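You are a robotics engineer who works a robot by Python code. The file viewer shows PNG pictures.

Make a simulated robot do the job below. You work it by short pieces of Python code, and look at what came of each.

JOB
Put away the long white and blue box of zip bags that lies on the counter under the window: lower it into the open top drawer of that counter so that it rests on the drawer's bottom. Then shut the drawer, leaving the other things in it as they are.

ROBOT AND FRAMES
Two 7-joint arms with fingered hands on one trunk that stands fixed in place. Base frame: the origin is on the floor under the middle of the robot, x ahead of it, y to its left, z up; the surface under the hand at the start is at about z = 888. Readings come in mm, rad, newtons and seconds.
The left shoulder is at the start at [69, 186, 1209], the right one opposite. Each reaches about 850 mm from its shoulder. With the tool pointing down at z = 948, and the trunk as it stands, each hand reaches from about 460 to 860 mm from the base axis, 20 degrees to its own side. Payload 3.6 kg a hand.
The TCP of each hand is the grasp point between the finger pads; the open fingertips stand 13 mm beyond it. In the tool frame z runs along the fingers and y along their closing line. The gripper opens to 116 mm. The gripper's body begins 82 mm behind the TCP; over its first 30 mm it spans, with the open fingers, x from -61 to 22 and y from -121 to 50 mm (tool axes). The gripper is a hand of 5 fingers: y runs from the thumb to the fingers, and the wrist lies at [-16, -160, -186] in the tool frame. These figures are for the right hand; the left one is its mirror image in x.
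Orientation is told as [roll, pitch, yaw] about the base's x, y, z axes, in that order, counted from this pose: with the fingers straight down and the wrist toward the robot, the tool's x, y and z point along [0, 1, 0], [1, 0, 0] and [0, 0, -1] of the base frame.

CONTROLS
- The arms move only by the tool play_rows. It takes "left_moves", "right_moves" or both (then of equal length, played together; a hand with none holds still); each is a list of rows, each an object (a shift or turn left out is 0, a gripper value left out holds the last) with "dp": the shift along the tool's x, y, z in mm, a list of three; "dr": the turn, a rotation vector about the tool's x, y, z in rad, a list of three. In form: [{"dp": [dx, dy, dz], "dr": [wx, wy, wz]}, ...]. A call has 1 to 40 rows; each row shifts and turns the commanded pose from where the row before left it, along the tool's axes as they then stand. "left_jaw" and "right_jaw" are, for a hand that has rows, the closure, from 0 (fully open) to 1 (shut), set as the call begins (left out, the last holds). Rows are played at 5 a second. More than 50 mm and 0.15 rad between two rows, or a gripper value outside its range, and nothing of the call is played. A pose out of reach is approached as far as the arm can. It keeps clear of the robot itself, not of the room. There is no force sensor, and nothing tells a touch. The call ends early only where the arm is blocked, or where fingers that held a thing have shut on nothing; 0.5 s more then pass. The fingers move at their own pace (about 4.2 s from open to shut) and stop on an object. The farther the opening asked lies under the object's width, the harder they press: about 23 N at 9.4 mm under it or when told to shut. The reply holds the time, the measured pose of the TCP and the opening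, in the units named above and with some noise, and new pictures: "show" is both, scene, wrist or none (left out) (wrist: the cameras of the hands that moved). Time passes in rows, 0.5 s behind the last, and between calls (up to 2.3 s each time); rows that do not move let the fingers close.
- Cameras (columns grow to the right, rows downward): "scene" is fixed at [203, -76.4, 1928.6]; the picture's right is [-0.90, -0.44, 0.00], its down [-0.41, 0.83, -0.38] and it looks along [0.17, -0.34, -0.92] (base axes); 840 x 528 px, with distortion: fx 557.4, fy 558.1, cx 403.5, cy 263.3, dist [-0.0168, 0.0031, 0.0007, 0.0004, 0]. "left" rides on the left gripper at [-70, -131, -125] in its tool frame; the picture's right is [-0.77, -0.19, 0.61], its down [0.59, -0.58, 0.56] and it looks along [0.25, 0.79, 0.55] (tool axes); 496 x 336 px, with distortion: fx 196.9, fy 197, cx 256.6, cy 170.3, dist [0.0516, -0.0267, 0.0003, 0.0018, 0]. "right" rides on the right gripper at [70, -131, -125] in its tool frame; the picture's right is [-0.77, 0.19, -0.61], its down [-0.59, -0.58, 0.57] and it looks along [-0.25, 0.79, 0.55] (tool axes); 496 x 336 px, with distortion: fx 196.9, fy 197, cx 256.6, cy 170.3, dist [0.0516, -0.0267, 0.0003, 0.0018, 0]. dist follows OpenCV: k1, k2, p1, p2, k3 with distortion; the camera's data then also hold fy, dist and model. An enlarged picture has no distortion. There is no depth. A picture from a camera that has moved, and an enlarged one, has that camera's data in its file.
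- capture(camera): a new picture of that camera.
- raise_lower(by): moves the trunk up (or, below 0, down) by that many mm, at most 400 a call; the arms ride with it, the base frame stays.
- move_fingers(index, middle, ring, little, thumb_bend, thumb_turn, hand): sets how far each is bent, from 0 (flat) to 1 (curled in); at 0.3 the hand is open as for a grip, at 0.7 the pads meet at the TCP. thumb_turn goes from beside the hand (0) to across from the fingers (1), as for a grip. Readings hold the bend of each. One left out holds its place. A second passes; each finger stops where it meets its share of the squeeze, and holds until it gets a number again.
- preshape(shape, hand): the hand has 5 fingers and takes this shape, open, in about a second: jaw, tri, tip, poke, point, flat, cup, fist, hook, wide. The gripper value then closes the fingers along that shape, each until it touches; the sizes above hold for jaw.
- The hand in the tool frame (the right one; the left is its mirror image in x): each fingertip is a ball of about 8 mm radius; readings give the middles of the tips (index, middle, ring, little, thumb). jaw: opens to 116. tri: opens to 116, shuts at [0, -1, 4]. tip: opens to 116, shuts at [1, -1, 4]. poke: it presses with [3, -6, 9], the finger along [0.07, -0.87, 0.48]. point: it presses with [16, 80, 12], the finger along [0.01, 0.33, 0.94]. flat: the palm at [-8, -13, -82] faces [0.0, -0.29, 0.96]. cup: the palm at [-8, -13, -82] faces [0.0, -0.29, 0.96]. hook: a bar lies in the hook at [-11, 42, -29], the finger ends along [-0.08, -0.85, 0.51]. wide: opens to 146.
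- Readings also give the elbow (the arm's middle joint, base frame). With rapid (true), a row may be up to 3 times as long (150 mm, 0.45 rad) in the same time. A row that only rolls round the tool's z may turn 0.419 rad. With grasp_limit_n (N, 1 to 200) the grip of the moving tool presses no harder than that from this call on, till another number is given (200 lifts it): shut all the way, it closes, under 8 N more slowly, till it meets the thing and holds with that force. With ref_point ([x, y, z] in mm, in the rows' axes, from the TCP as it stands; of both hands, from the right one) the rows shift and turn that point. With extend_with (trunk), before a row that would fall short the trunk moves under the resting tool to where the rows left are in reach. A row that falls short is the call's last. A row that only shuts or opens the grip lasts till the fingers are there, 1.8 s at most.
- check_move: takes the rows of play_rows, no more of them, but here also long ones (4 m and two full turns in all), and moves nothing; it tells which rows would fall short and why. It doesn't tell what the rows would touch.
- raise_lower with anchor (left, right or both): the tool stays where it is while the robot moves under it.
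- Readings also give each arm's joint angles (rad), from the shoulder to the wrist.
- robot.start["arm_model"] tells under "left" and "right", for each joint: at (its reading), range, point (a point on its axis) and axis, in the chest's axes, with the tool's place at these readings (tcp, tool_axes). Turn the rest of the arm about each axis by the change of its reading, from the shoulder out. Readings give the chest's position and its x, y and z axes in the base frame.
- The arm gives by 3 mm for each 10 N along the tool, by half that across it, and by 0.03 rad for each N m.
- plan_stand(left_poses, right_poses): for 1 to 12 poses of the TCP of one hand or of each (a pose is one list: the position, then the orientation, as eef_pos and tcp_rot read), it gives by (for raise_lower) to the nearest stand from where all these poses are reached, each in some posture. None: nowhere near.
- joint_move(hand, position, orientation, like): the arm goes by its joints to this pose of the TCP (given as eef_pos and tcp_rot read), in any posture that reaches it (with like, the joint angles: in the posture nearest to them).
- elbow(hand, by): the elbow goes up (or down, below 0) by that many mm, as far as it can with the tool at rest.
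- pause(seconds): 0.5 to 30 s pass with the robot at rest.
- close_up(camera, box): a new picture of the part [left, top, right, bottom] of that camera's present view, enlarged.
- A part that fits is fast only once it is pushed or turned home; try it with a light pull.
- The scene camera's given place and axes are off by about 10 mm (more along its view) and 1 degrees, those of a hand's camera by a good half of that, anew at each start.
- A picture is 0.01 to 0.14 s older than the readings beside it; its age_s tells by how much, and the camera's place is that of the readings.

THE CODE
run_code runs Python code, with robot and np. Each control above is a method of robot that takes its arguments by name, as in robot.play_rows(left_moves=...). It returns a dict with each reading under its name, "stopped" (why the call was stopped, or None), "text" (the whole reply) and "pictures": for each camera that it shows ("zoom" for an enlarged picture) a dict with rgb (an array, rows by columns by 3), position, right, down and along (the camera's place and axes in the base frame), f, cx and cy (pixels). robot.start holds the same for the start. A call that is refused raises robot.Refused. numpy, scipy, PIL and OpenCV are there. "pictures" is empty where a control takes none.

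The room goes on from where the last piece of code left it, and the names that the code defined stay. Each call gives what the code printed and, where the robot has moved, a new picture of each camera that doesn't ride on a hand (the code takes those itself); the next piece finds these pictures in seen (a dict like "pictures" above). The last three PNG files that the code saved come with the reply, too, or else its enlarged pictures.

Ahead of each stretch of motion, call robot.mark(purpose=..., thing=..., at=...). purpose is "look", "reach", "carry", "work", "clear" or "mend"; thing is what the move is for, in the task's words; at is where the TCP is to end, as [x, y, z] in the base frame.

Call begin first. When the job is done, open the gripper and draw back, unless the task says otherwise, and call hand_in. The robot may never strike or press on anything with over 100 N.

Request:
begin()

```text
The code runs in /workdir/runs/start0.
clock: 0.0
left_eef_pos: [538.8, -29.7, 1159.3]
left_tcp_rot: [-0.001, -0.001, 0.0]
left_grip_width: 115.8
left_shape: jaw
left_bend: [0.3, 0.3, 0.3, 0.3, 0.3, 0.98]
left_fingertips: [[-8.4, 65.7, 4.3], [9.9, 66.1, 4.8], [27.9, 66.3, 0.7], [43.7, 66.0, -19.7], [-0.8, -67.4, 4.0]]
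left_joint angles: [1.646, 0.66, -0.895, 1.918, 0.915, -1.848, 1.372]
left_elbow: [371.7, 257.3, 1246.2]
right_eef_pos: [401.9, -423.6, 1122.2]
right_tcp_rot: [-0.001, 0.002, 0.002]
right_grip_width: 115.9
right_shape: jaw
right_bend: [0.3, 0.3, 0.3, 0.3, 0.3, 0.98]
right_fingertips: [[8.8, 66.0, 4.6], [-10.2, 65.1, 5.7], [-27.5, 66.1, -0.3], [-43.8, 66.1, -19.7], [-0.2, -67.8, 3.8]]
right_joint angles: [-0.337, 1.346, 0.976, 2.14, -1.7, 1.344, -2.82]
right_elbow: [9.3, -501.1, 1150.8]
trunk travel left (down, up): [-384.0, 378.0]
chest position: [25.7, 0.3, 1191.8]
chest axes: [[0.996, 0.0002, -0.0899], [-0.0002, 1.0, 0.0003], [0.0899, -0.0003, 0.996]]
at 0 s; pictures: scene
```

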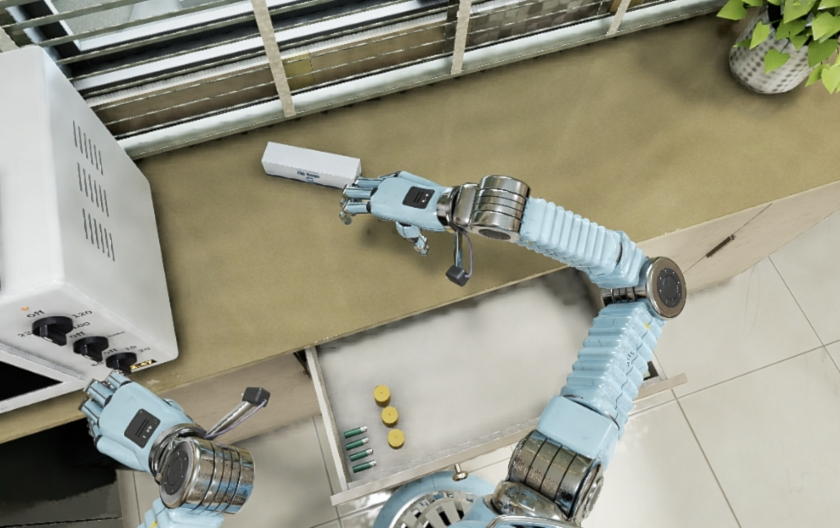

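```python
import json
from PIL import Image
print({k:v for k,v in robot.start.items() if k not in ('pictures',)})
p=robot.start['pictures']['scene']
print({k:v for k,v in p.items() if k!='rgb'})
r=robot.close_up(camera='scene', box=[240,110,440,240])
Image.fromarray(r['pictures']['zoom']['rgb']).save('z1.png')
print({k:v for k,v in r['pictures']['zoom'].items() if k!='rgb'}, r['pictures']['zoom']['rgb'].shape)
zbox=r['pictures']['zoom']
r=robot.capture(camera='right'); R0=r['pictures']['right']
Image.fromarray(R0['rgb']).resize((992,672),Image.LANCZOS).save('r.png')
print({k:v for k,v in R0.items() if k!='rgb'})
r=robot.capture(camera='left'); L0=r['pictures']['left']
Image.fromarray(L0['rgb']).resize((992,672),Image.LANCZOS).save('l.png')
print({k:v for k,v in L0.items() if k!='rgb'})
```

```text
{'stopped': None, 'text': 'clock: 0.0\nleft_eef_pos: [538.8, -29.7, 1159.3]\nleft_tcp_rot: [-0.001, -0.001, 0.0]\nleft_grip_width: 115.8\nleft_shape: jaw\nleft_bend: [0.3, 0.3, 0.3, 0.3, 0.3, 0.98]\nleft_fingertips: [[-8.4, 65.7, 4.3], [9.9, 66.1, 4.8], [27.9, 66.3, 0.7], [43.7, 66.0, -19.7], [-0.8, -67.4, 4.0]]\nleft_joint angles: [1.646, 0.66, -0.895, 1.918, 0.915, -1.848, 1.372]\nleft_elbow: [371.7, 257.3, 1246.2]\nright_eef_pos: [401.9, -423.6, 1122.2]\nright_tcp_rot: [-0.001, 0.002, 0.002]\nright_grip_width: 115.9\nright_shape: jaw\nright_bend: [0.3, 0.3, 0.3, 0.3, 0.3, 0.98]\nright_fingertips: [[8.8, 66.0, 4.6], [-10.2, 65.1, 5.7], [-27.5, 66.1, -0.3], [-43.8, 66.1, -19.7], [-0.2, -67.8, 3.8]]\nright_joint angles: [-0.337, 1.346, 0.976, 2.14, -1.7, 1.344, -2.82]\nright_elbow: [9.3, -501.1, 1150.8]\ntrunk travel left (down, up): [-384.0, 378.0]\nchest position: [25.7, 0.3, 1191.8]\nchest axes: [[0.996, 0.0002, -0.0899], [-0.0002, 1.0, 0.0003], [0.0899, -0.0003, 0.996]]',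 'clock': 0.0, 'left_eef_pos': [538.8, -29.7, 1159.3], 'left_tcp_rot': [-0.001, -0.001, 0.0], 'left_grip_width': 115.8, 'left_shape': 'jaw', 'left_bend': [0.3, 0.3, 0.3, 0.3, 0.3, 0.98], 'left_fingertips': [[-8.4, 65.7, 4.3], [9.9, 66.1, 4.8], [27.9, 66.3, 0.7], [43.7, 66.0, -19.7], [-0.8, -67.4, 4.0]], 'left_joint angles': [1.646, 0.66, -0.895, 1.918, 0.915, -1.848, 1.372], 'left_elbow': [371.7, 257.3, 1246.2], 'right_eef_pos': [401.9, -423.6, 1122.2], 'right_tcp_rot': [-0.001, 0.002, 0.002], 'right_grip_width': 115.9, 'right_shape': 'jaw', 'right_bend': [0.3, 0.3, 0.3, 0.3, 0.3, 0.98], 'right_fingertips': [[8.8, 66.0, 4.6], [-10.2, 65.1, 5.7], [-27.5, 66.1, -0.3], [-43.8, 66.1, -19.7], [-0.2, -67.8, 3.8]], 'right_joint angles': [-0.337, 1.346, 0.976, 2.14, -1.7, 1.344, -2.82], 'right_elbow': [9.3, -501.1, 1150.8], 'trunk travel left (down, up)': [-384.0, 378.0], 'chest position': [25.7, 0.3, 1191.8], 'chest axes': [[0.996, 0.0002, -0.0899], [-0.0002, 1.0, 0.0003], [0.0899, -0.0003, 0.996]], 'arm_model': {'left': {'at': [1.64515, 0.65921, -0.89518, 1.91864, 0.91525, -1.849, 1.37131], 'range': [[-1.15192, 2.96706], [-0.40143, 2.56563], [-2.56563, 2.56563], [0.03491, 2.51327], [-2.86234, 2.86234], [-2.00713, 2.00713], [-3.00197, 3.00197]], 'point': [[19.7, 125.0, 0.1], [39.7, 186.6, 20.7], [127.1, 216.1, 36.6], [337.6, 259.1, 85.5], [355.8, 172.1, 123.5], [335.2, -12.5, 185.7], [379.2, -12.5, 152.7]], 'axis': [[0.0001, -0.9554, -0.2952], [-0.0746, -0.2944, 0.9528], [-0.9335, -0.3153, -0.1705], [0.2775, -0.3346, -0.9006], [0.1048, 0.9424, -0.3178], [-0.5879, -0.199, -0.7841], [-0.8001, -0.0001, 0.5999]], 'slides': [False, False, False, False, False, False, False], 'tcp': [511.4, -28.7, 14.5], 'tool_axes': [[-0.0005, 1.0, -0.0005], [0.996, 0.0005, 0.0895], [0.0895, -0.0005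, -0.996]]}, 'right': {'at': [-0.33632, 1.34635, 0.97616, 2.13908, -1.69978, 1.34425, -2.81993], 'range': [[-1.15192, 2.96706], [-0.40143, 2.56563], [-2.56563, 2.56563], [0.03491, 2.51327], [-2.86234, 2.86234], [-2.00713, 2.00713], [-3.00197, 3.00197]], 'point': [[19.7, -124.2, 0.1], [13.0, -191.9, 1.2], [-2.4, -282.4, -17.1], [-16.2, -500.8, -42.5], [59.4, -500.0, 17.8], [203.1, -439.5, 136.2], [247.1, -439.5, 103.3]], 'axis': [[-0.0001, -0.9552, 0.2958], [-0.9441, 0.0976, 0.3149], [-0.1652, -0.9667, -0.1955], [-0.6221, -0.0517, 0.7812], [0.7339, 0.309, 0.6049], [-0.1904, 0.9484, -0.2534], [0.8002, 0.0004, -0.5997]], 'slides': [False, False, False, False, False, False, False], 'tcp': [379.3, -423.2, -35.0], 'tool_axes': [[-0.0008, 1.0, -0.0004], [0.996, 0.0008, 0.0898], [0.0898, -0.0004, -0.996]]}}}
{'position': array([ 203. ,  -76.4, 1928.6]), 'right': array([-0.8985, -0.4389,  0.    ]), 'down': array([-0.4059,  0.8309, -0.3806]), 'along': array([ 0.1671, -0.342 , -0.9247]), 'f': 557.4, 'cx': 403.5, 'cy': 263.3, 'fy': 558.1, 'dist': array([-0.0168,  0.0031,  0.0007,  0.0004,  0.    ]), 'model': 'radial', 'age_s': 0.046}
{'position': array([ 203. ,  -76.4, 1928.6]), 'right': array([-0.8985, -0.4389,  0.    ]), 'down': array([-0.4059,  0.8309, -0.3806]), 'along': array([ 0.1671, -0.342 , -0.9247]), 'f': 2247.9, 'cx': 677.0, 'cy': 619.6, 'age_s': 0.046} (526, 840, 3)
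{'position': array([ 270.9, -354. , 1248.1]), 'right': array([ 0.1876, -0.7685,  0.6117]), 'down': array([-0.5765, -0.5903, -0.5648]), 'along': array([ 0.7952, -0.2468, -0.5538]), 'f': 196.9, 'cx': 256.6, 'cy': 170.3, 'fy': 197.0, 'dist': array([ 0.0516, -0.0267,  0.0003,  0.0018,  0.    ]), 'model': 'radial', 'age_s': 0.034}
{'position': array([ 405.2, -100.7, 1286.5]), 'right': array([-0.1862, -0.7709, -0.6092]), 'down': array([-0.5778,  0.5874, -0.5667]), 'along': array([ 0.7946,  0.2465, -0.5548]), 'f': 196.9, 'cx': 256.6, 'cy': 170.3, 'fy': 197.0, 'dist': array([ 0.0516, -0.0267,  0.0003,  0.0018,  0.    ]), 'model': 'radial', 'age_s': 0.04}
at 0 s; pictures: z1.png, r.png, l.png
```

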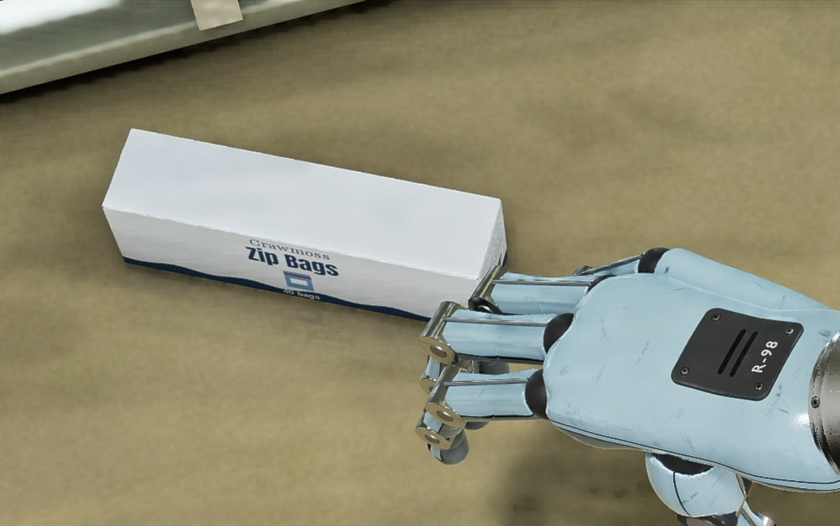

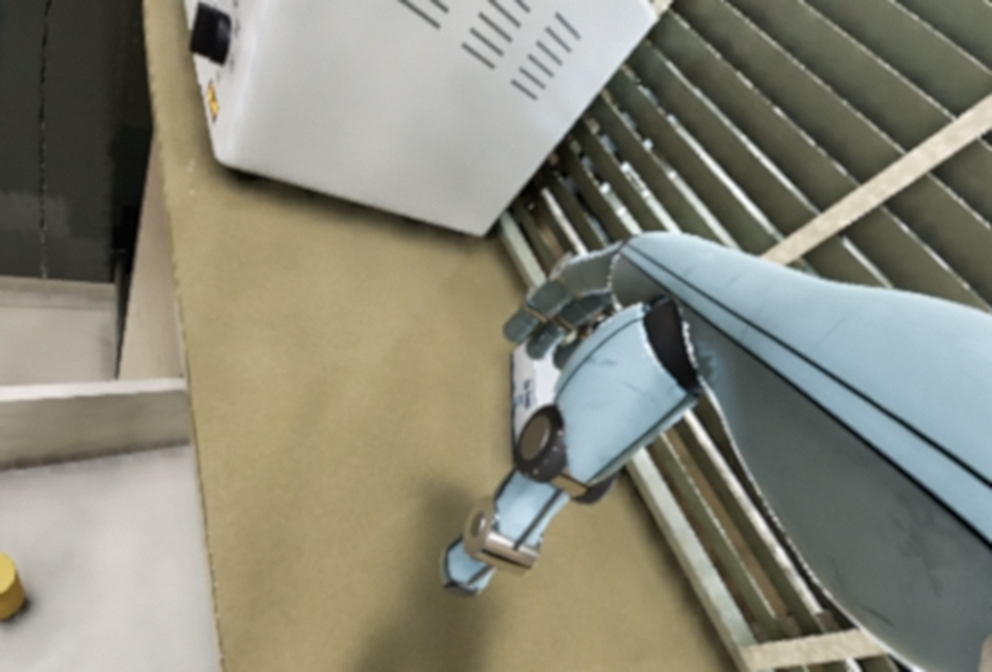

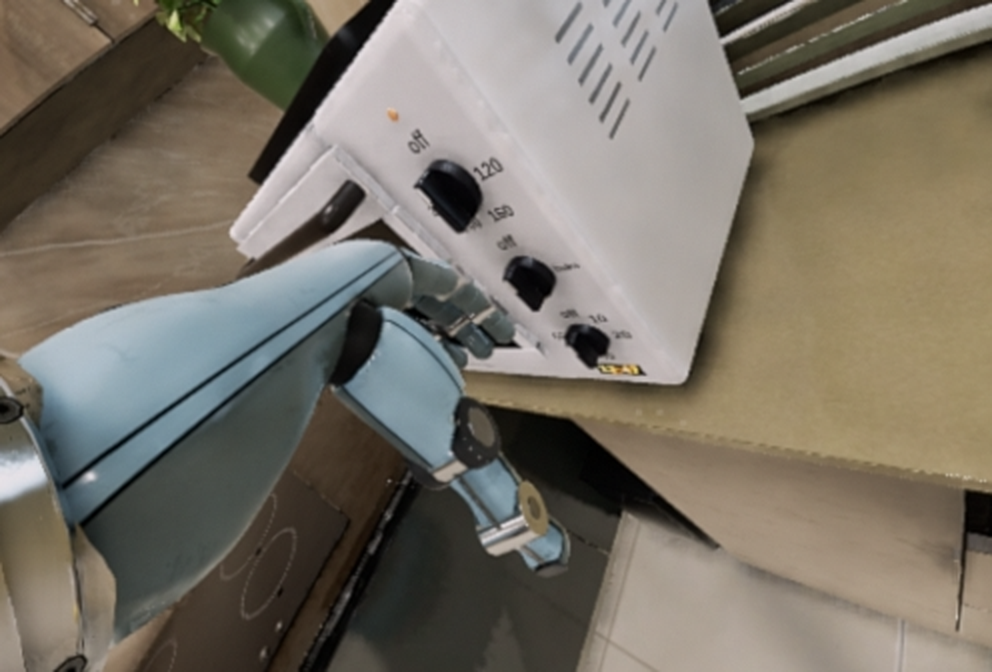

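```python
import cv2
from scipy.spatial.transform import Rotation as Rot
S0=robot.start['pictures']['scene']
def ray(c,u,v):
    fx=c['f']; fy=c.get('fy',fx)
    K=np.array([[fx,0,c['cx']],[0,fy,c['cy']],[0,0,1]],float)
    d=np.array(c['dist'],float) if c.get('dist') is not None else np.zeros(5)
    x,y=cv2.undistortPoints(np.array([[[u,v]]],float),K,d)[0,0]
    r=np.array(c['right'])*x+np.array(c['down'])*y+np.array(c['along'])
    return np.array(c['position'],float), r/np.linalg.norm(r)
def onz(c,u,v,z):
    o,d=ray(c,u,v); return o+d*(z-o[2])/d[2]
def proj(c,P):
    P=np.atleast_2d(np.array(P,float))-np.array(c['position'])
    X=np.stack([P@np.array(c['right']),P@np.array(c['down']),P@np.array(c['along'])],1)
    fx=c['f']; fy=c.get('fy',fx)
    K=np.array([[fx,0,c['cx']],[0,fy,c['cy']],[0,0,1]],float)
    d=np.array(c['dist'],float) if c.get('dist') is not None else np.zeros(5)
    return cv2.projectPoints(X,np.zeros(3),np.zeros(3),K,d)[0][:,0]
def tri(*obs):
    A=np.zeros((3,3));b=np.zeros(3);rs=[]
    for c,u,v in obs:
        o,d=ray(c,u,v);M=np.eye(3)-np.outer(d,d);A+=M;b+=M@o;rs.append((o,M))
    P=np.linalg.solve(A,b)
    return P,[float(np.linalg.norm(M@(P-o))) for o,M in rs]
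def zoom(cam,box,name):
    r=robot.close_up(camera=cam, box=box); z=r['pictures']['zoom']
    Image.fromarray(z['rgb']).save(name); return z
np.set_printoptions(precision=1,suppress=True)
zd1=zoom('scene',[280,320,520,520],'z1.png')
zd2=zoom('scene',[520,220,760,420],'z2.png')
zd3=zoom('scene',[260,200,760,528],'z3.png')
for z in (zd1,zd2,zd3): print(z['rgb'].shape)
for uv in [(0,443),(303,347),(563,268),(840,180),(135,160),(720,10)]:
    print(uv,onz(S0,*uv,888))
```

```text
(526, 840, 3)
(526, 840, 3)
(526, 840, 3)
(0, 443) [890.2 170.5 888. ]
(303, 347) [ 487.4 -222.8  888. ]
(563, 268) [  98.  -593.1  888. ]
(840, 180) [ -374.7 -1053.5   888. ]
(135, 160) [1029.  -422.8  888. ]
(720, 10) [  -20.6 -1426.9   888. ]
at 0 s; pictures: z1.png, z2.png, z3.png
```

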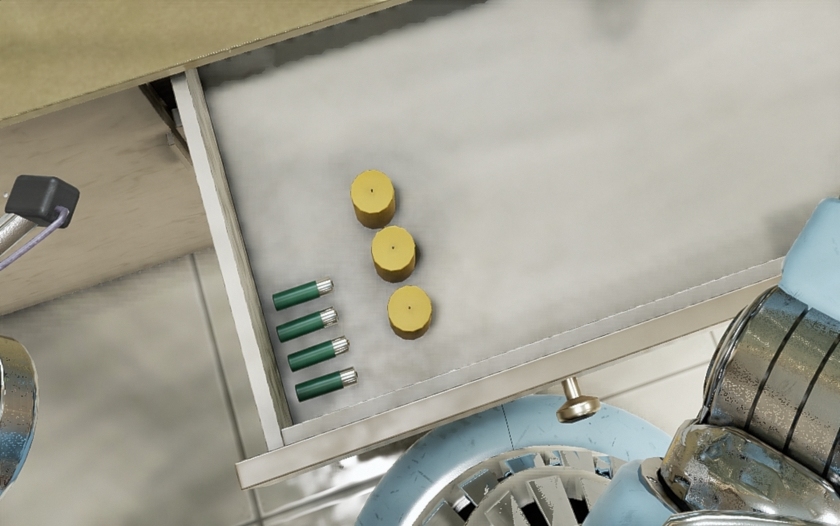

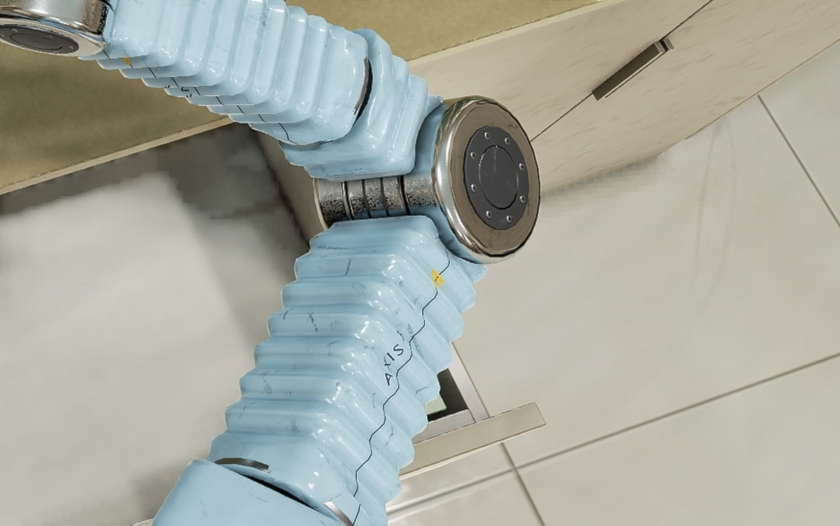

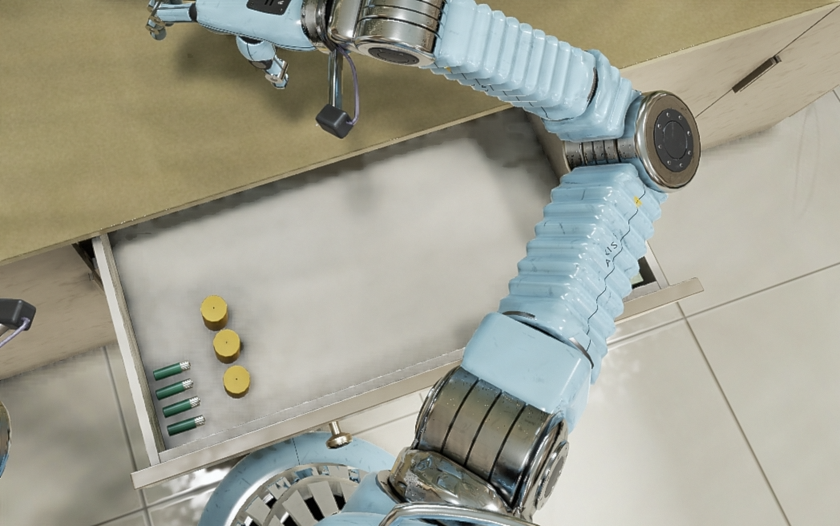

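```python
zr1=zoom('right',[0,160,200,330],'z1.png')
zr2=zoom('right',[220,150,340,250],'z2.png')
zs=zoom('scene',[270,325,410,425],'z3.png')
```

```text
at 0 s; pictures: z1.png, z2.png, z3.png
```

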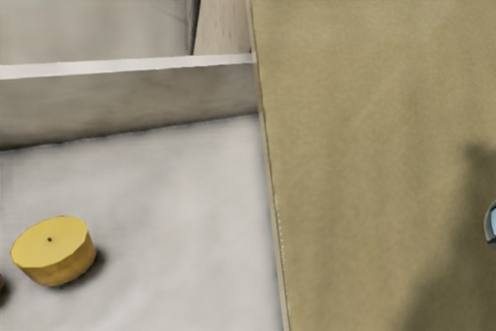

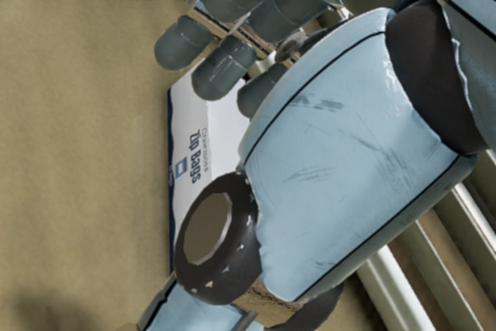

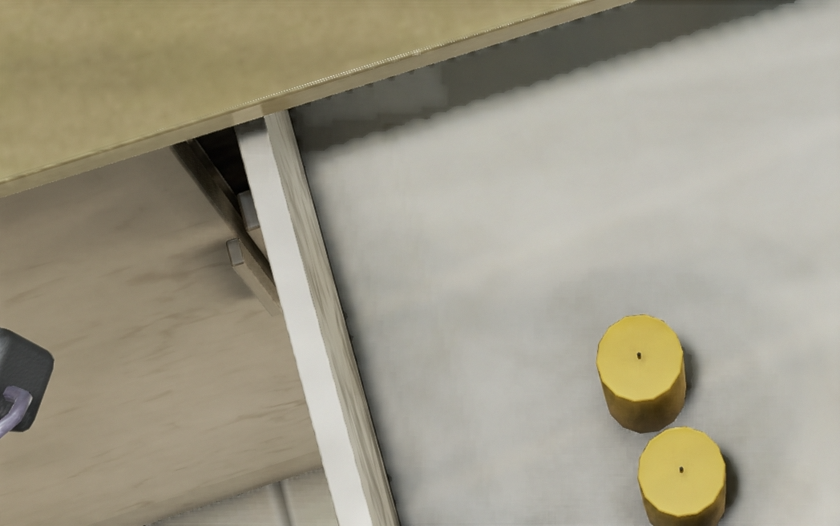

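```python
print('wick',tri((zs,639,355),(zr1,49,240)))
print('logo',tri((zbox,298,281),(zr2,181,168)))
print('box corner',tri((zbox,126,263),(zr2,168,90)))
print('oven corner',tri((S0,177,357),(R0,217/2,162/2),(L0,686/2,383/2)))
print('oven corner RL',tri((R0,217/2,162/2),(L0,686/2,383/2)))
for z in (930,940,950,960):
    c=[onz(zbox,*uv,z) for uv in [(132,128),(500,198),(477,279),(103,206)]]
    print(z,np.array(c),[round(np.linalg.norm(c[i]-c[(i+1)%4]),1) for i in range(4)])
print(onz(zbox,126,263,888),onz(zbox,507,255,888))
# fingertip projections
R_0=np.array([[0,1,0],[1,0,0],[0,0,-1]],float).T
def Rtool(rpy): return Rot.from_euler('xyz',rpy).as_matrix()@R_0
st=robot.start
for h in ('left','right'):
    T=np.array(st[h+'_eef_pos'])+np.array(st[h+'_fingertips'])@Rtool(st[h+'_tcp_rot']).T
    print(h,proj(S0,T)); 
    if h=='right': print(proj(zbox,T), proj(R0,T)*2, proj(zr2,T))
    else: print(proj(L0,T)*2)
print(proj(S0,[R0['position'],L0['position'],st['right_elbow']]))
for uv in [(145,0),(186,378),(222,671)]: print('R edge',onz(R0,uv[0]/2,uv[1]/2,888))
for uv in [(575,412),(990,482)]: print('L edge',onz(L0,uv[0]/2,uv[1]/2,888))
for uv in [(0,183),(600,0)]: print('S edge',onz(zs,uv[0],uv[1],888))
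```

```text
wick (array([ 324.7, -228. ,  766.2]), [2.5781154944873275, 2.578115494487525])
logo (array([ 648. , -538.2,  912.3]), [0.9977583941861495, 0.9977583941861062])
box corner (array([ 742. , -513.7,  897.3]), [0.2940933568359937, 0.2940933568358565])
oven corner (array([ 672.9, -103.8,  922.2]), [4.9733719425251826, 6.316775888680347, 7.666964125979691])
oven corner RL (array([ 663.1, -108.5,  930.4]), [5.586233412211711, 5.5862334122116994])
930 [[ 765.2 -571.6  930. ]
 [ 570.4 -618.6  930. ]
 [ 558.4 -570.3  930. ]
 [ 753.6 -523.7  930. ]] [np.float64(200.3), np.float64(49.7), np.float64(200.7), np.float64(49.3)]
940 [[ 759.5 -566.7  940. ]
 [ 566.8 -613.1  940. ]
 [ 554.8 -565.4  940. ]
 [ 748.1 -519.2  940. ]] [np.float64(198.3), np.float64(49.2), np.float64(198.7), np.float64(48.8)]
950 [[ 753.9 -561.7  950. ]
 [ 563.1 -607.7  950. ]
 [ 551.2 -560.4  950. ]
 [ 742.5 -514.7  950. ]] [np.float64(196.3), np.float64(48.7), np.float64(196.7), np.float64(48.3)]
960 [[ 748.3 -556.8  960. ]
 [ 559.4 -602.3  960. ]
 [ 547.7 -555.5  960. ]
 [ 737.  -510.2  960. ]] [np.float64(194.3), np.float64(48.2), np.float64(194.7), np.float64(47.9)]
[ 746.9 -517.3  888. ] [ 565.8 -611.3  888. ]
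left [[131.3 381.3]
 [123.2 393.2]
 [113.7 404.7]
 [ 99.2 413.6]
 [208.5 430.4]]
[[504.7 334.4]
 [483.2 351.4]
 [458.1 364. ]
 [417.  361.4]
 [551.2 557.2]]
right [[348.7 214.4]
 [354.7 205.6]
 [358.7 195.3]
 [362.5 181.4]
 [425.3 242.2]]
[[455.9 422.3]
 [480.  387.1]
 [496.4 345.4]
 [511.5 289.6]
 [764.8 534.5]] [[519.1 334.2]
 [540.9 353.9]
 [567.8 363.6]
 [609.  362. ]
 [474.3 564.5]] [[181.4  56.9]
 [217.5  89.6]
 [262.2 105.7]
 [330.3 103. ]
 [107.2 434.9]]
[[449.6 263.9]
 [253.9 387.9]
 [644.3 277.9]]
R edge [899.9 194.4 888. ]
R edge [ 462.6 -248.   888. ]
R edge [ 316.7 -396.7  888. ]
L edge [755.4  22.2 888. ]
L edge [ 505.6 -224.8  888. ]
S edge [ 547.9 -165.8  888. ]
S edge [ 385.5 -320.8  888. ]
at 0 s; pictures: none, as the robot has not moved
```

```python
from PIL import ImageDraw
def tips(st,h): return np.array(st[h+'_eef_pos'])+np.array(st[h+'_fingertips'])@Rtool(st[h+'_tcp_rot']).T
def overlay(c,P,name,rad=8,scale=1):
    im=Image.fromarray(c['rgb']); 
    if scale!=1: im=im.resize((im.width*scale,im.height*scale),Image.LANCZOS)
    d=ImageDraw.Draw(im)
    for p,uv in zip(P,proj(c,P)):
        r=rad*c['f']/((np.array(p)-c['position'])@c['along'])*scale
        u,v=(uv+0.5)*scale-0.5
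        d.ellipse([u-r,v-r,u+r,v+r],outline=(255,0,0))
    im.save(name)
zt1=zoom('scene',[320,175,450,265],'z1.png'); overlay(zt1,tips(st,'right'),'z1.png')
zt2=zoom('scene',[70,355,230,455],'z2.png'); overlay(zt2,tips(st,'left'),'z2.png')
zt3=zoom('scene',[10,290,190,400],'z3.png')
```

```text
at 0 s; pictures: z1.png, z2.png, z3.png
```

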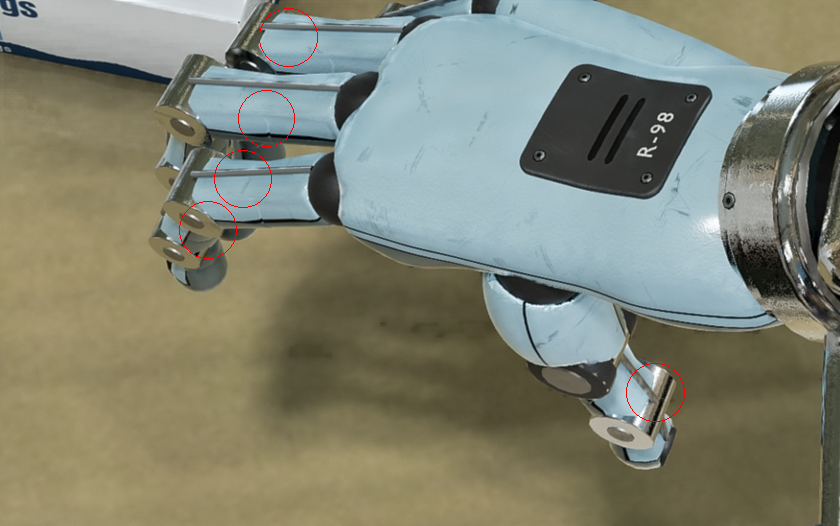

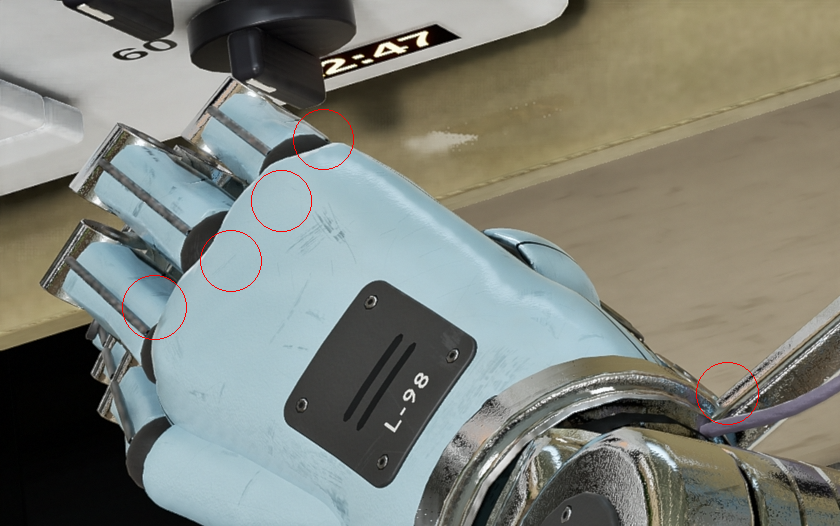

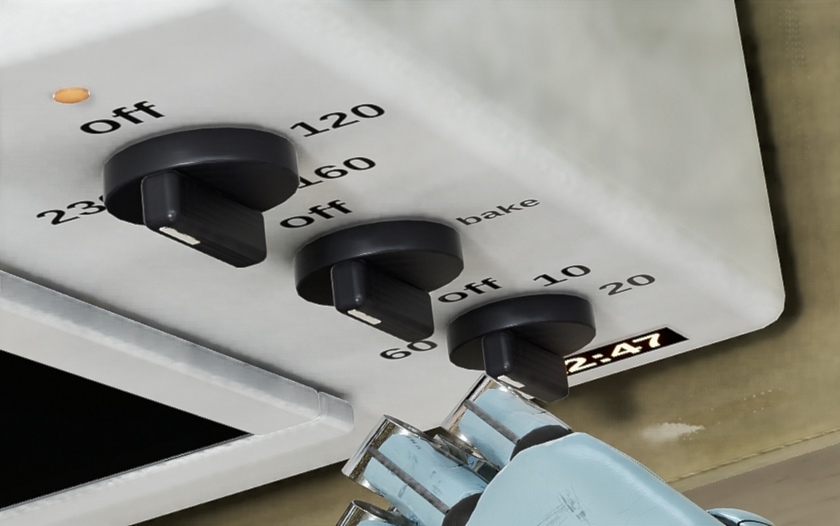

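```python
zr3=zoom('right',[200,140,330,310],'z1.png'); overlay(zr3,tips(st,'right'),'z1.png',scale=2)
zl3=zoom('left',[180,140,320,310],'z2.png'); overlay(zl3,tips(st,'left'),'z2.png',scale=2)
zr4=zoom('right',[60,0,200,110],'z3.png'); overlay(zr4,tips(st,'right'),'z3.png',scale=2)
for c in (R0,zr1,zr2,zr3,zr4): print(c['position'],c['along']*1000)
```

```text
[ 270.9 -354.  1248.1] [ 795.2 -246.8 -553.8]
[ 270.9 -354.  1248.1] [ 795.2 -246.8 -553.8]
[ 270.9 -354.  1248.1] [ 795.2 -246.8 -553.8]
[ 270.9 -354.  1248.1] [ 795.2 -246.8 -553.8]
[ 270.9 -354.  1248.1] [ 795.2 -246.8 -553.8]
at 0 s; pictures: z1.png, z2.png, z3.png
```

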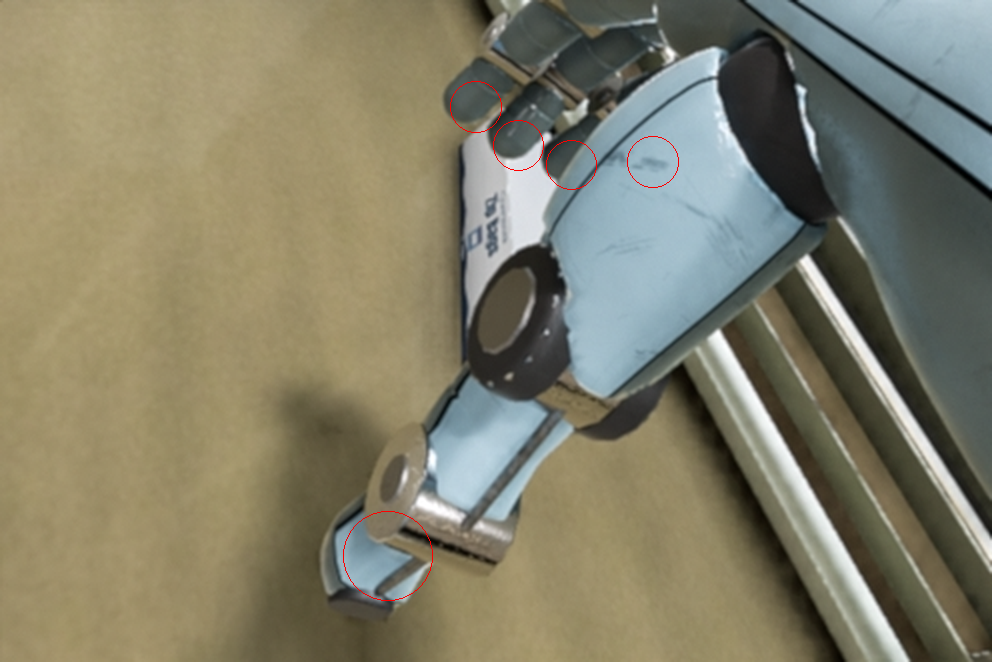

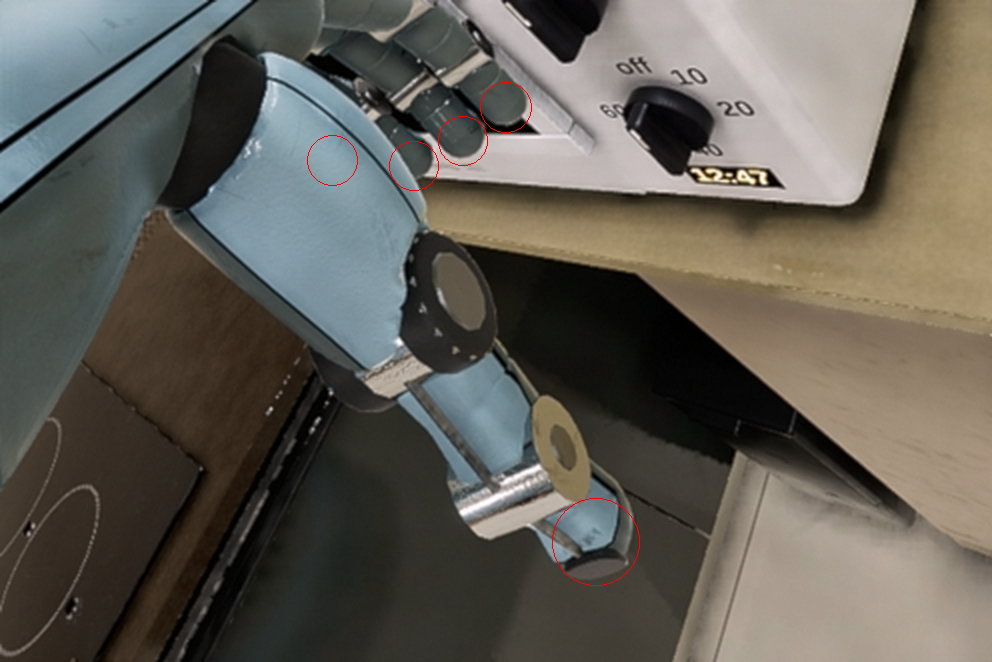

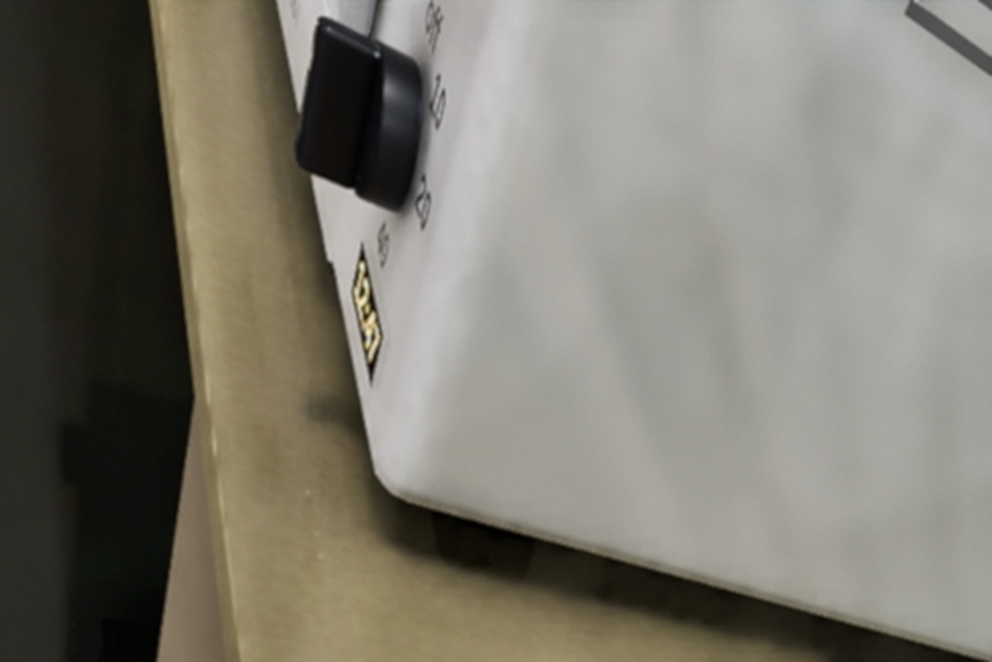

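```python
zl4=zoom('left',[220,0,400,210],'z1.png'); overlay(zl4,tips(st,'left'),'z1.png',scale=2)
zr5=zoom('right',[190,0,330,125],'z2.png'); overlay(zr5,tips(st,'right'),'z2.png',scale=2)
zt4=zoom('scene',[20,110,200,275],'z3.png')
```

```text
at 0 s; pictures: z1.png, z2.png, z3.png
```

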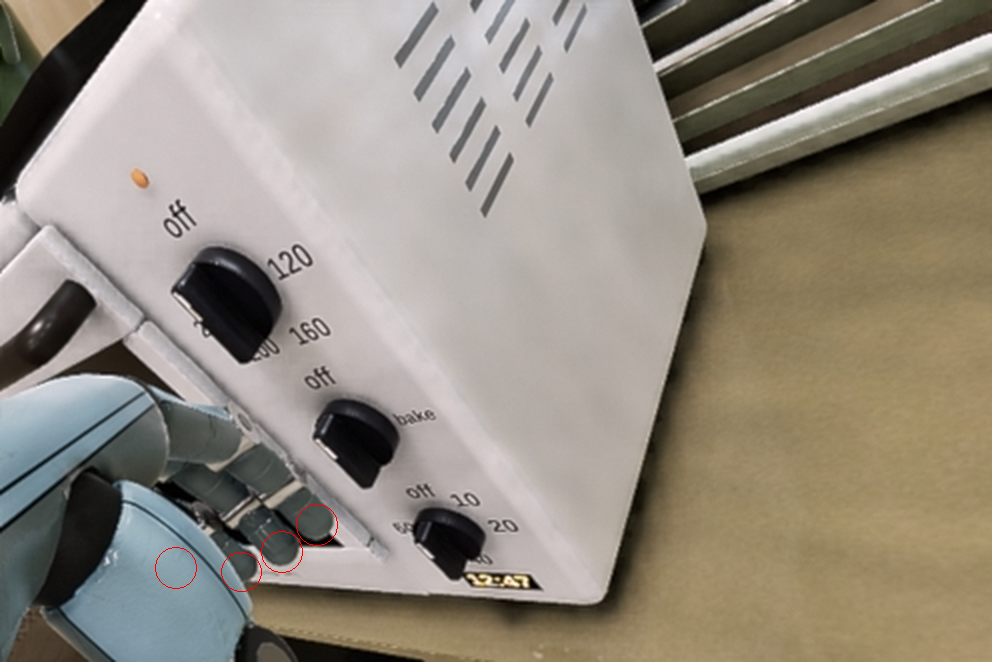

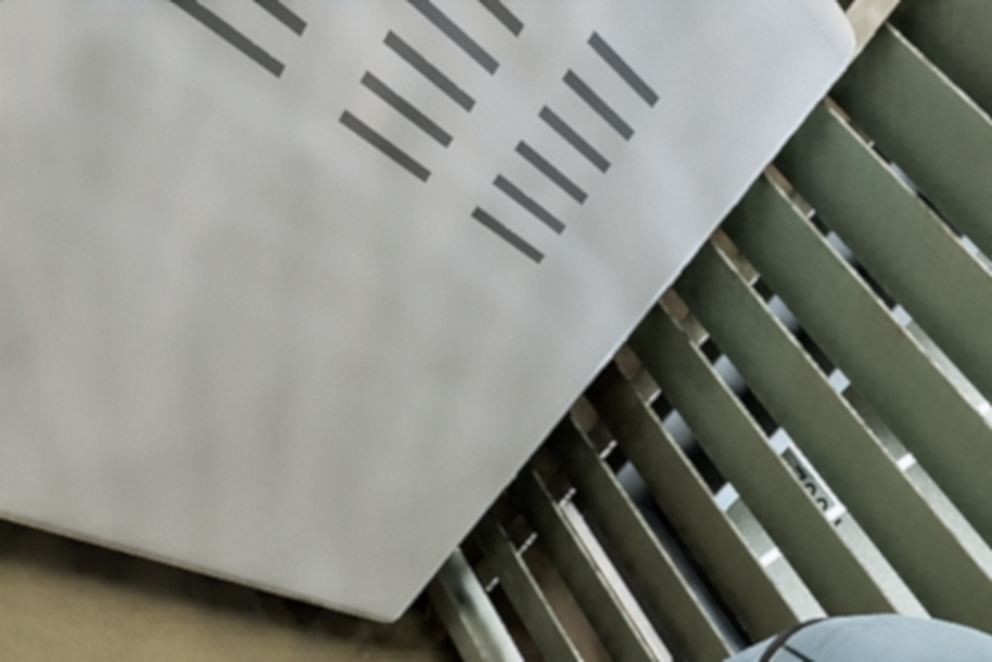

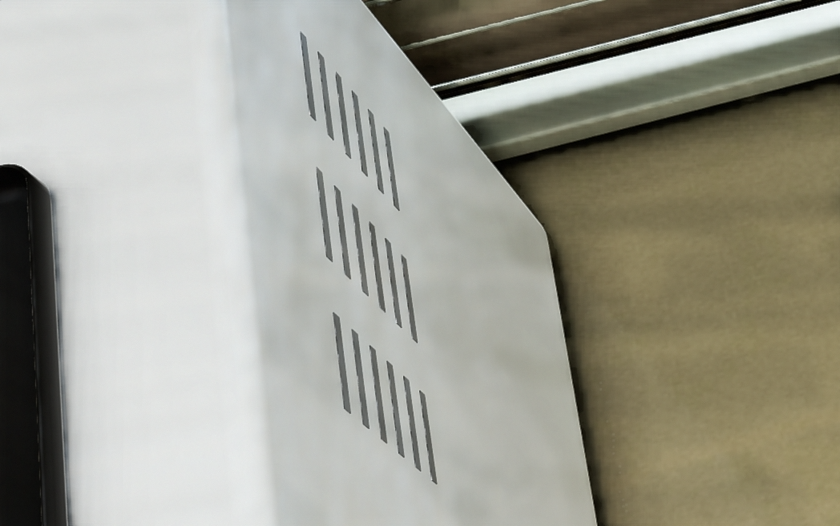

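```python
from scipy.optimize import least_squares
for c in (S0,zbox,zd1,zd2,zd3,zs,zt1,zt2,zt3,zt4): c['cam']=0
for c in (R0,zr1,zr2,zr3,zr4,zr5): c['cam']=1
for c in (L0,zl3,zl4): c['cam']=2
E=np.zeros((3,6))
def cor(c,E_=None):
    e=(E if E_ is None else E_)[c['cam']]
    M=np.stack([c['right'],c['down'],c['along']],1)
    M2=M@Rot.from_rotvec(e[3:]).as_matrix()
    d=dict(c); d['position']=np.array(c['position'])+M@e[:3]; d['right'],d['down'],d['along']=M2.T
    return d
h=lambda c,u,v:(c,(u+.5)/2-.5,(v+.5)/2-.5)
TR=tips(st,'right');TL=tips(st,'left')
known=[(TR[0],(zt1,199,264),1.0),(TR[4],(zt1,641,440),1.5),(TR[1],(zt1,235,212),1.5),
       (TR[0],h(zr3,468,99),.8),(TR[1],h(zr3,515,133),.8),(TR[2],h(zr3,568,157),1),(TR[4],h(zr3,368,574),1.2),
       (TL[0],h(zl3,505,104),.8),(TL[1],h(zl3,459,135),.8),(TL[2],h(zl3,408,158),1),(TL[4],h(zl3,592,540),1.2)]
ties={'wick':[(zs,639,355),(zr1,49,240)],
 'logo':[(zbox,298,281),(zr2,181,168)],
 'boxc':[(zbox,126,263),(zr2,168,90)],
 'clkBR':[(zt3,689,339),h(zr4,371,386),h(zl3,785,188)],
 'clkTR':[(zt3,667,327),h(zr4,383,337),h(zl3,768,169)],
 '20':[(zt3,627,285),h(zr4,423,201),h(zl3,736,108)],
 '10':[(zt3,563,276),h(zr4,437,101),h(zl3,689,76)],
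 'lamp':[(zt3,71,95),h(zl4,140,179)],
 'v1n':[(zt4,435,483),h(zl4,484,214)],
 'v1f':[(zt4,422,392),h(zl4,511,155),h(zr5,281,72)],
 'v2n':[(zt4,415,341),h(zl4,529,124),h(zr5,343,116)],
 'v2f':[(zt4,404,256),h(zl4,551,75),h(zr5,428,178)],
 'v3n':[(zt4,397,209),h(zr5,474,211)],
 'v3f':[(zt4,386,128),h(zr5,541,260)],
 'v3tf':[(zt4,303,34),h(zr5,656,103)],
 'v1tn':[(zt4,348,412),h(zl4,399,64)],
}
edge=[(zs,0,183),(zs,600,0),(zs,350,72),(zt2,840,80),(zt2,450,194),(zd2,0,187),(zd2,225,118),h(zr4,158,0),h(zr4,240,660),h(zr4,215,445),(zr1,250,0),(zr1,281,235),h(zl3,990,322),h(zl3,440,232)]
def res_ray(P,c,u,v,E_):
    o,d=ray(cor(c,E_),u,v); w=P-o; return w-d*(w@d)
def BA():
    global E,PT,EDGE
    names=list(ties)
    x0=np.concatenate([np.zeros(18),[0.76,498,888]]+[tri(*ties[k])[0] for k in names])
    def f(x):
        E_=x[:18].reshape(3,6); th,dn,ze=x[18:21]; P=x[21:].reshape(-1,3); r=[]
        r+=list(E_[0]/[6,6,12,.011,.011,.011]); r+=list(E_[1]/[3.5,3.5,3.5,.006,.006,.006]); r+=list(E_[2]/[3.5,3.5,3.5,.006,.006,.006])
        for p,o,s in known: r+=list(res_ray(p,*o,E_)/s)
        for k,p in zip(names,P):
            for o in ties[k]: r+=list(res_ray(p,*o,E_)/0.8)
            if k.startswith('boxc'): r.append((p[2]-ze)/1.5)
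        for c,u,v in edge:
            q=onz(cor(c,E_),u,v,ze); r.append((q[0]*np.sin(th)-q[1]*np.cos(th)-dn)/1.5)
        r.append((ze-888)/4)
        return np.array(r)
    s=least_squares(f,x0,x_scale=np.concatenate([np.tile([1,1,1,.001,.001,.001],3),[.001,1,1],np.ones(3*len(names))]))
    E=s.x[:18].reshape(3,6); EDGE=s.x[18:21]; PT=dict(zip(names,s.x[21:].reshape(-1,3)))
    print('cost',s.cost,len(s.fun)); print(E[:,:3],np.degrees(E[:,3:])*10); print(np.degrees(EDGE[0]),EDGE[1:]); return s
s=BA()
print({k:PT[k] for k in PT})
```

```text
cost 19.103254443713634 184
[[ 5.  -5.9  1.4]
 [ 0.7  1.2  6.1]
 [ 0.3  1.  -1.1]] [[ 3.5 -1.3 -8.9]
 [-4.   3.8  0.9]
 [-1.7  2.3  4.1]]
44.90813461573078 [510.8 887.4]
{'wick': array([ 324.6, -239.4,  786.5]), 'logo': array([ 658.8, -551.3,  901.6]), 'boxc': array([ 753.1, -525.5,  887.4]), 'clkBR': array([694.2, -84. , 936.2]), 'clkTR': array([694.6, -83.8, 956.4]), '20': array([ 688. ,  -90.4, 1013.4]), '10': array([ 695.8,  -82.5, 1040.7]), 'lamp': array([ 716.4,  -62.7, 1270.5]), 'v1n': array([ 740.8, -179.2, 1149. ]), 'v1f': array([ 776.9, -214.7, 1149.5]), 'v2n': array([ 798.1, -236.4, 1149.1]), 'v2f': array([ 833.8, -271.6, 1149.3]), 'v3n': array([ 854.5, -292.8, 1149.2]), 'v3f': array([ 890.9, -328.7, 1149.1]), 'v3tf': array([ 890.2, -328.7, 1229.4]), 'v1tn': array([ 741.6, -179.3, 1227.9])}
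at 0 s; pictures: none, as the robot has not moved
```

```python
U=np.array([1,1,0])/2**.5; N=np.array([1,-1,0])/2**.5; Z=np.array([0,0,1.])
un=lambda p:np.array([p@U,p@N,p[2]])
W=lambda u,n,z:u*U+n*N+z*Z
cz=cor(zbox)
for z in (935,940,945,950,955):
    c=[onz(cz,*uv,z) for uv in [(132,128),(500,198),(477,279),(103,206)]]
    print(z,np.array(c).ravel(),[round(float(np.linalg.norm(c[i]-c[(i+1)%4])),1) for i in range(4)])
print(onz(cz,126,263,887.4),onz(cz,507,255,887.4))
# left wall of drawer: top inner edge in scene and right camera
for z in (800,820,840,860):
    print(z,'inner top S',un(onz(cor(zs),264,116,z)),un(onz(cor(zs),372,525,z)),'R',un(onz(cor(zr1),0,79,z)),un(onz(cor(zr1),252,63,z)))
    print(z,'outer top S',un(onz(cor(zs),235,126,z)),un(onz(cor(zs),340,525,z)),'R',un(onz(cor(zr1),0,66,z)),un(onz(cor(zr1),252,53,z)))
for z in (720,740,760):
    print(z,'floor S',un(onz(cor(zs),288,110,z)),un(onz(cor(zs),398,525,z)),'R',un(onz(cor(zr1),0,150,z)),un(onz(cor(zr1),255,113,z)))
for z in (830,850,870):
    print(z,'front',[un(onz(cor(zd1),*uv,z)) for uv in [(236,463),(242,490),(780,277),(283,430),(286,446)]],[un(onz(cor(zd2),*uv,z)) for uv in [(535,403),(546,425),(489,416),(470,408)]])
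for z in (780,800,820):
    print(z,'knob',[un(onz(cor(zd1),*uv,z)) for uv in [(569,378),(580,419),(557,412),(600,402)]])
print('sill',un(onz(cor(zbox),0,97,888)),un(onz(cor(zbox),360,3,888)))
```

```text
935 [ 769.5 -577.2  935.   575.9 -627.3  935.   562.9 -579.1  935.   757.
 -529.3  935. ] [200.0, 49.9, 200.3, 49.5]
940 [ 766.6 -574.7  940.   574.  -624.6  940.   561.1 -576.6  940.   754.2
 -527.1  940. ] [199.0, 49.6, 199.3, 49.2]
945 [ 763.8 -572.3  945.   572.1 -621.8  945.   559.3 -574.1  945.   751.4
 -524.9  945. ] [198.0, 49.4, 198.3, 49.0]
950 [ 760.9 -569.8  950.   570.2 -619.1  950.   557.5 -571.7  950.   748.6
 -522.6  950. ] [197.0, 49.1, 197.3, 48.7]
955 [ 758.  -567.3  955.   568.3 -616.4  955.   555.7 -569.2  955.   745.8
 -520.4  955. ] [196.0, 48.9, 196.3, 48.5]
[ 753.1 -525.8  887.4] [ 573.1 -623.3  887.4]
800 inner top S [173.4 531.2 800. ] [173.9 367.8 800. ] R [187.5 369.2 800. ] [186.7 521.6 800. ]
800 outer top S [185.2 530.8 800. ] [185.2 371.5 800. ] R [199.1 368.2 800. ] [199.1 522.6 800. ]
820 inner top S [171.8 525.4 820. ] [172.3 364.8 820. ] R [176.5 372.7 820. ] [175.7 518.3 820. ]
820 outer top S [183.4 525.  820. ] [183.4 368.4 820. ] R [187.6 371.7 820. ] [187.6 519.2 820. ]
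840 inner top S [170.2 519.5 840. ] [170.7 361.9 840. ] R [165.5 376.2 840. ] [164.7 514.9 840. ]
840 outer top S [181.6 519.2 840. ] [181.6 365.4 840. ] R [176.  375.3 840. ] [176.  515.8 840. ]
860 inner top S [168.6 513.7 860. ] [169.1 358.9 860. ] R [154.4 379.7 860. ] [153.7 511.5 860. ]
860 outer top S [179.8 513.3 860. ] [179.8 362.4 860. ] R [164.5 378.8 860. ] [164.5 512.4 860. ]
720 floor S [169.6 553.9 720. ] [170.5 376.3 720. ] R [162.6 361.4 720. ] [162.  532.4 720. ]
740 floor S [168.1 548.1 740. ] [169.  373.4 740. ] R [154.2 364.7 740. ] [153.6 529.2 740. ]
760 floor S [166.7 542.3 760. ] [167.6 370.5 760. ] R [145.8 367.9 760. ] [145.3 525.9 760. ]
830 front [array([206.3, 242. , 830. ]), array([206.9, 224.1, 830. ]), array([-202.6,  239.8,  830. ]), array([169.5, 252.4, 830. ]), array([170.3, 241.8, 830. ])] [array([-520.6,  240.4,  830. ]), array([-520.2,  223.1,  830. ]), array([-482.6,  242.5,  830. ]), array([-471.9,  252.3,  830. ])]
850 front [array([204.1, 241.3, 850. ]), array([204.6, 223.7, 850. ]), array([-197.4,  239.1,  850. ]), array([167.9, 251.5, 850. ]), array([168.8, 241. , 850. ])] [array([-509.6,  239.7,  850. ]), array([-509.3,  222.7,  850. ]), array([-472.4,  241.7,  850. ]), array([-461.8,  251.4,  850. ])]
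870 front [array([201.8, 240.5, 870. ]), array([202.4, 223.3, 870. ]), array([-192.2,  238.4,  870. ]), array([166.3, 250.5, 870. ]), array([167.2, 240.3, 870. ])] [array([-498.6,  239. ,  870. ]), array([-498.3,  222.3,  870. ]), array([-462.1,  241. ,  870. ]), array([-451.7,  250.5,  870. ])]
780 knob [array([-37.9, 223.4, 780. ]), array([-35.8, 194.3, 780. ]), array([-21.3, 204. , 780. ]), array([-53.8, 200.6, 780. ])]
800 knob [array([-35.8, 223. , 800. ]), array([-33.7, 194.4, 800. ]), array([-19.5, 204. , 800. ]), array([-51.5, 200.7, 800. ])]
820 knob [array([-33.7, 222.6, 820. ]), array([-31.6, 194.5, 820. ]), array([-17.7, 203.9, 820. ]), array([-49.1, 200.7, 820. ])]
sill [ 203.6 1030.4  888. ] [  -3.2 1030.8  888. ]
at 0 s; pictures: none, as the robot has not moved
```

```python
AM=st['arm_model']
def fk(hand,q,state=None):
    state=state or cur
    m=AM[hand]; R=np.eye(3); t=np.zeros(3); pts=[]
    for i in range(7):
        p=np.array(m['point'][i]); a=np.array(m['axis'][i]); a=a/np.linalg.norm(a)
        pts.append(R@p+t)
        Ri=Rot.from_rotvec(a*(q[i]-m['at'][i])).as_matrix()
        t=R@(p-Ri@p)+t; R=R@Ri
    C=np.array(state['chest axes']).T; c0=np.array(state['chest position'])
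    return C@(R@np.array(m['tcp'])+t)+c0, C@R@np.array(m['tool_axes']).T, np.array(pts)@C.T+c0
cur=st
for hd in ('left','right'):
    p,R,pts=fk(hd,st[hd+'_joint angles']); print(p,R.round(2).ravel(),pts)
def ik(hand,p,R,q0,w=0.5):
    rg=np.array(AM[hand]['range']); q0=np.clip(q0,rg[:,0]+.021,rg[:,1]-.021)
    def f(q):
        a,B,_=fk(hand,q); return np.concatenate([a-p,300*Rot.from_matrix(B@R.T).as_rotvec(),w*(q-q0)])
    s=least_squares(f,q0,bounds=(rg[:,0]+.02,rg[:,1]-.02)); return s.x,np.linalg.norm(s.fun[:6])
def Rm(yaw,lean=0,pitch=0):
    # yaw about base z; lean about tool y; pitch about tool x (deg)
    return Rot.from_euler('z',yaw,degrees=True).as_matrix()@R_0@Rot.from_euler('y',lean,degrees=True).as_matrix()@Rot.from_euler('x',pitch,degrees=True).as_matrix()
def rpy(R): return Rot.from_matrix(R@R_0.T).as_euler('xyz')
def pose(s,hand): return np.array(s[hand+'_eef_pos'],float),Rtool(s[hand+'_tcp_rot'])
def torows(p0,R0_,poses):
    rows=[]
    for p,R in poses:
        rows.append({'dp':[float(v) for v in R0_.T@(p-p0)],'dr':[float(v) for v in Rot.from_matrix(R0_.T@R).as_rotvec()]}); p0,R0_=p,R
    return rows
WR=np.array([-16,-160,-186.])
BC=np.array([663.3,-575.0,915]); 
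for lean in (0,10,15,20):
    R=Rm(-75.5,lean); q,e=ik('right',BC,R,np.array(st['right_joint angles']))
    print(lean,BC+R@WR,np.degrees(q),round(e,1),fk('right',q)[2][3])
    r=robot.check_move(right_moves=torows(*pose(st,'right'),[(BC+[0,0,100],R),(BC,R)]))
    print(r['text'])
print(r)
```

```text
[ 536.8  -28.2 1160.9] [-0.  1.  0.  1.  0. -0. -0.  0. -1.] [[  45.3  125.3 1190.2]
 [  67.1  186.9 1208.9]
 [ 155.5  216.5 1217. ]
 [ 369.5  259.6 1247. ]
 [ 391.1  172.6 1283.3]
 [ 376.4  -12.  1347. ]
 [ 417.3  -12.  1310.3]]
[ 400.3 -422.6 1122.4] [-0.  1. -0.  1.  0. -0. -0. -0. -1.] [[  45.4 -123.9 1190.1]
 [  38.8 -191.6 1191.8]
 [  21.8 -282.1 1174.9]
 [   5.7 -500.5 1150.7]
 [  86.5 -499.6 1203.9]
 [ 240.3 -439.  1308.8]
 [ 281.1 -439.  1272.1]]
0 [ 607.7 -424.1 1101. ] [  68.6   44.8  -38.    22.9 -162.9   67.1 -105.8] 0.0 [ 333.9 -335.5 1135.7]
every row is in reach
right fingertips at the last pose, as now bent (base frame): [[689.0, -637.0, 911.0], [670.0, -642.0, 911.0], [653.0, -646.0, 916.0], [637.0, -650.0, 936.0], [647.0, -510.0, 912.0]]
10 [ 576.7 -432.1 1095.4] [  56.8   52.   -31.3   44.8 -162.9   69.8  -96.2] 0.0 [ 291.1 -384.  1106.7]
every row is in reach
right fingertips at the last pose, as now bent (base frame): [[689.0, -637.0, 912.0], [671.0, -641.0, 909.0], [653.0, -646.0, 911.0], [634.0, -651.0, 928.0], [647.0, -510.0, 912.0]]
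15 [ 561.7 -436.  1090.5] [  52.4   53.9  -28.9   51.  -162.9   68.5  -91.8] 0.0 [ 274.4 -397.7 1097.4]
every row is in reach
right fingertips at the last pose, as now bent (base frame): [[690.0, -637.0, 913.0], [672.0, -641.0, 908.0], [654.0, -646.0, 908.0], [634.0, -651.0, 924.0], [648.0, -510.0, 912.0]]
20 [ 547.1 -439.8 1084.3] [  48.5   55.6  -27.2   56.  -162.9   66.3  -87. ] 0.0 [ 258.9 -408.9 1090. ]
every row is in reach
right fingertips at the last pose, as now bent (base frame): [[690.0, -636.0, 914.0], [672.0, -641.0, 908.0], [654.0, -646.0, 906.0], [633.0, -651.0, 919.0], [648.0, -510.0, 912.0]]
{'stopped': None, 'text': 'every row is in reach\nright fingertips at the last pose, as now bent (base frame): [[690.0, -636.0, 914.0], [672.0, -641.0, 908.0], [654.0, -646.0, 906.0], [633.0, -651.0, 919.0], [648.0, -510.0, 912.0]]', 'every row is in reach': '', 'right fingertips at the last pose, as now bent (base frame)': [[690.0, -636.0, 914.0], [672.0, -641.0, 908.0], [654.0, -646.0, 906.0], [633.0, -651.0, 919.0], [648.0, -510.0, 912.0]], 'pictures': {}}
at 0 s; pictures: scene
```

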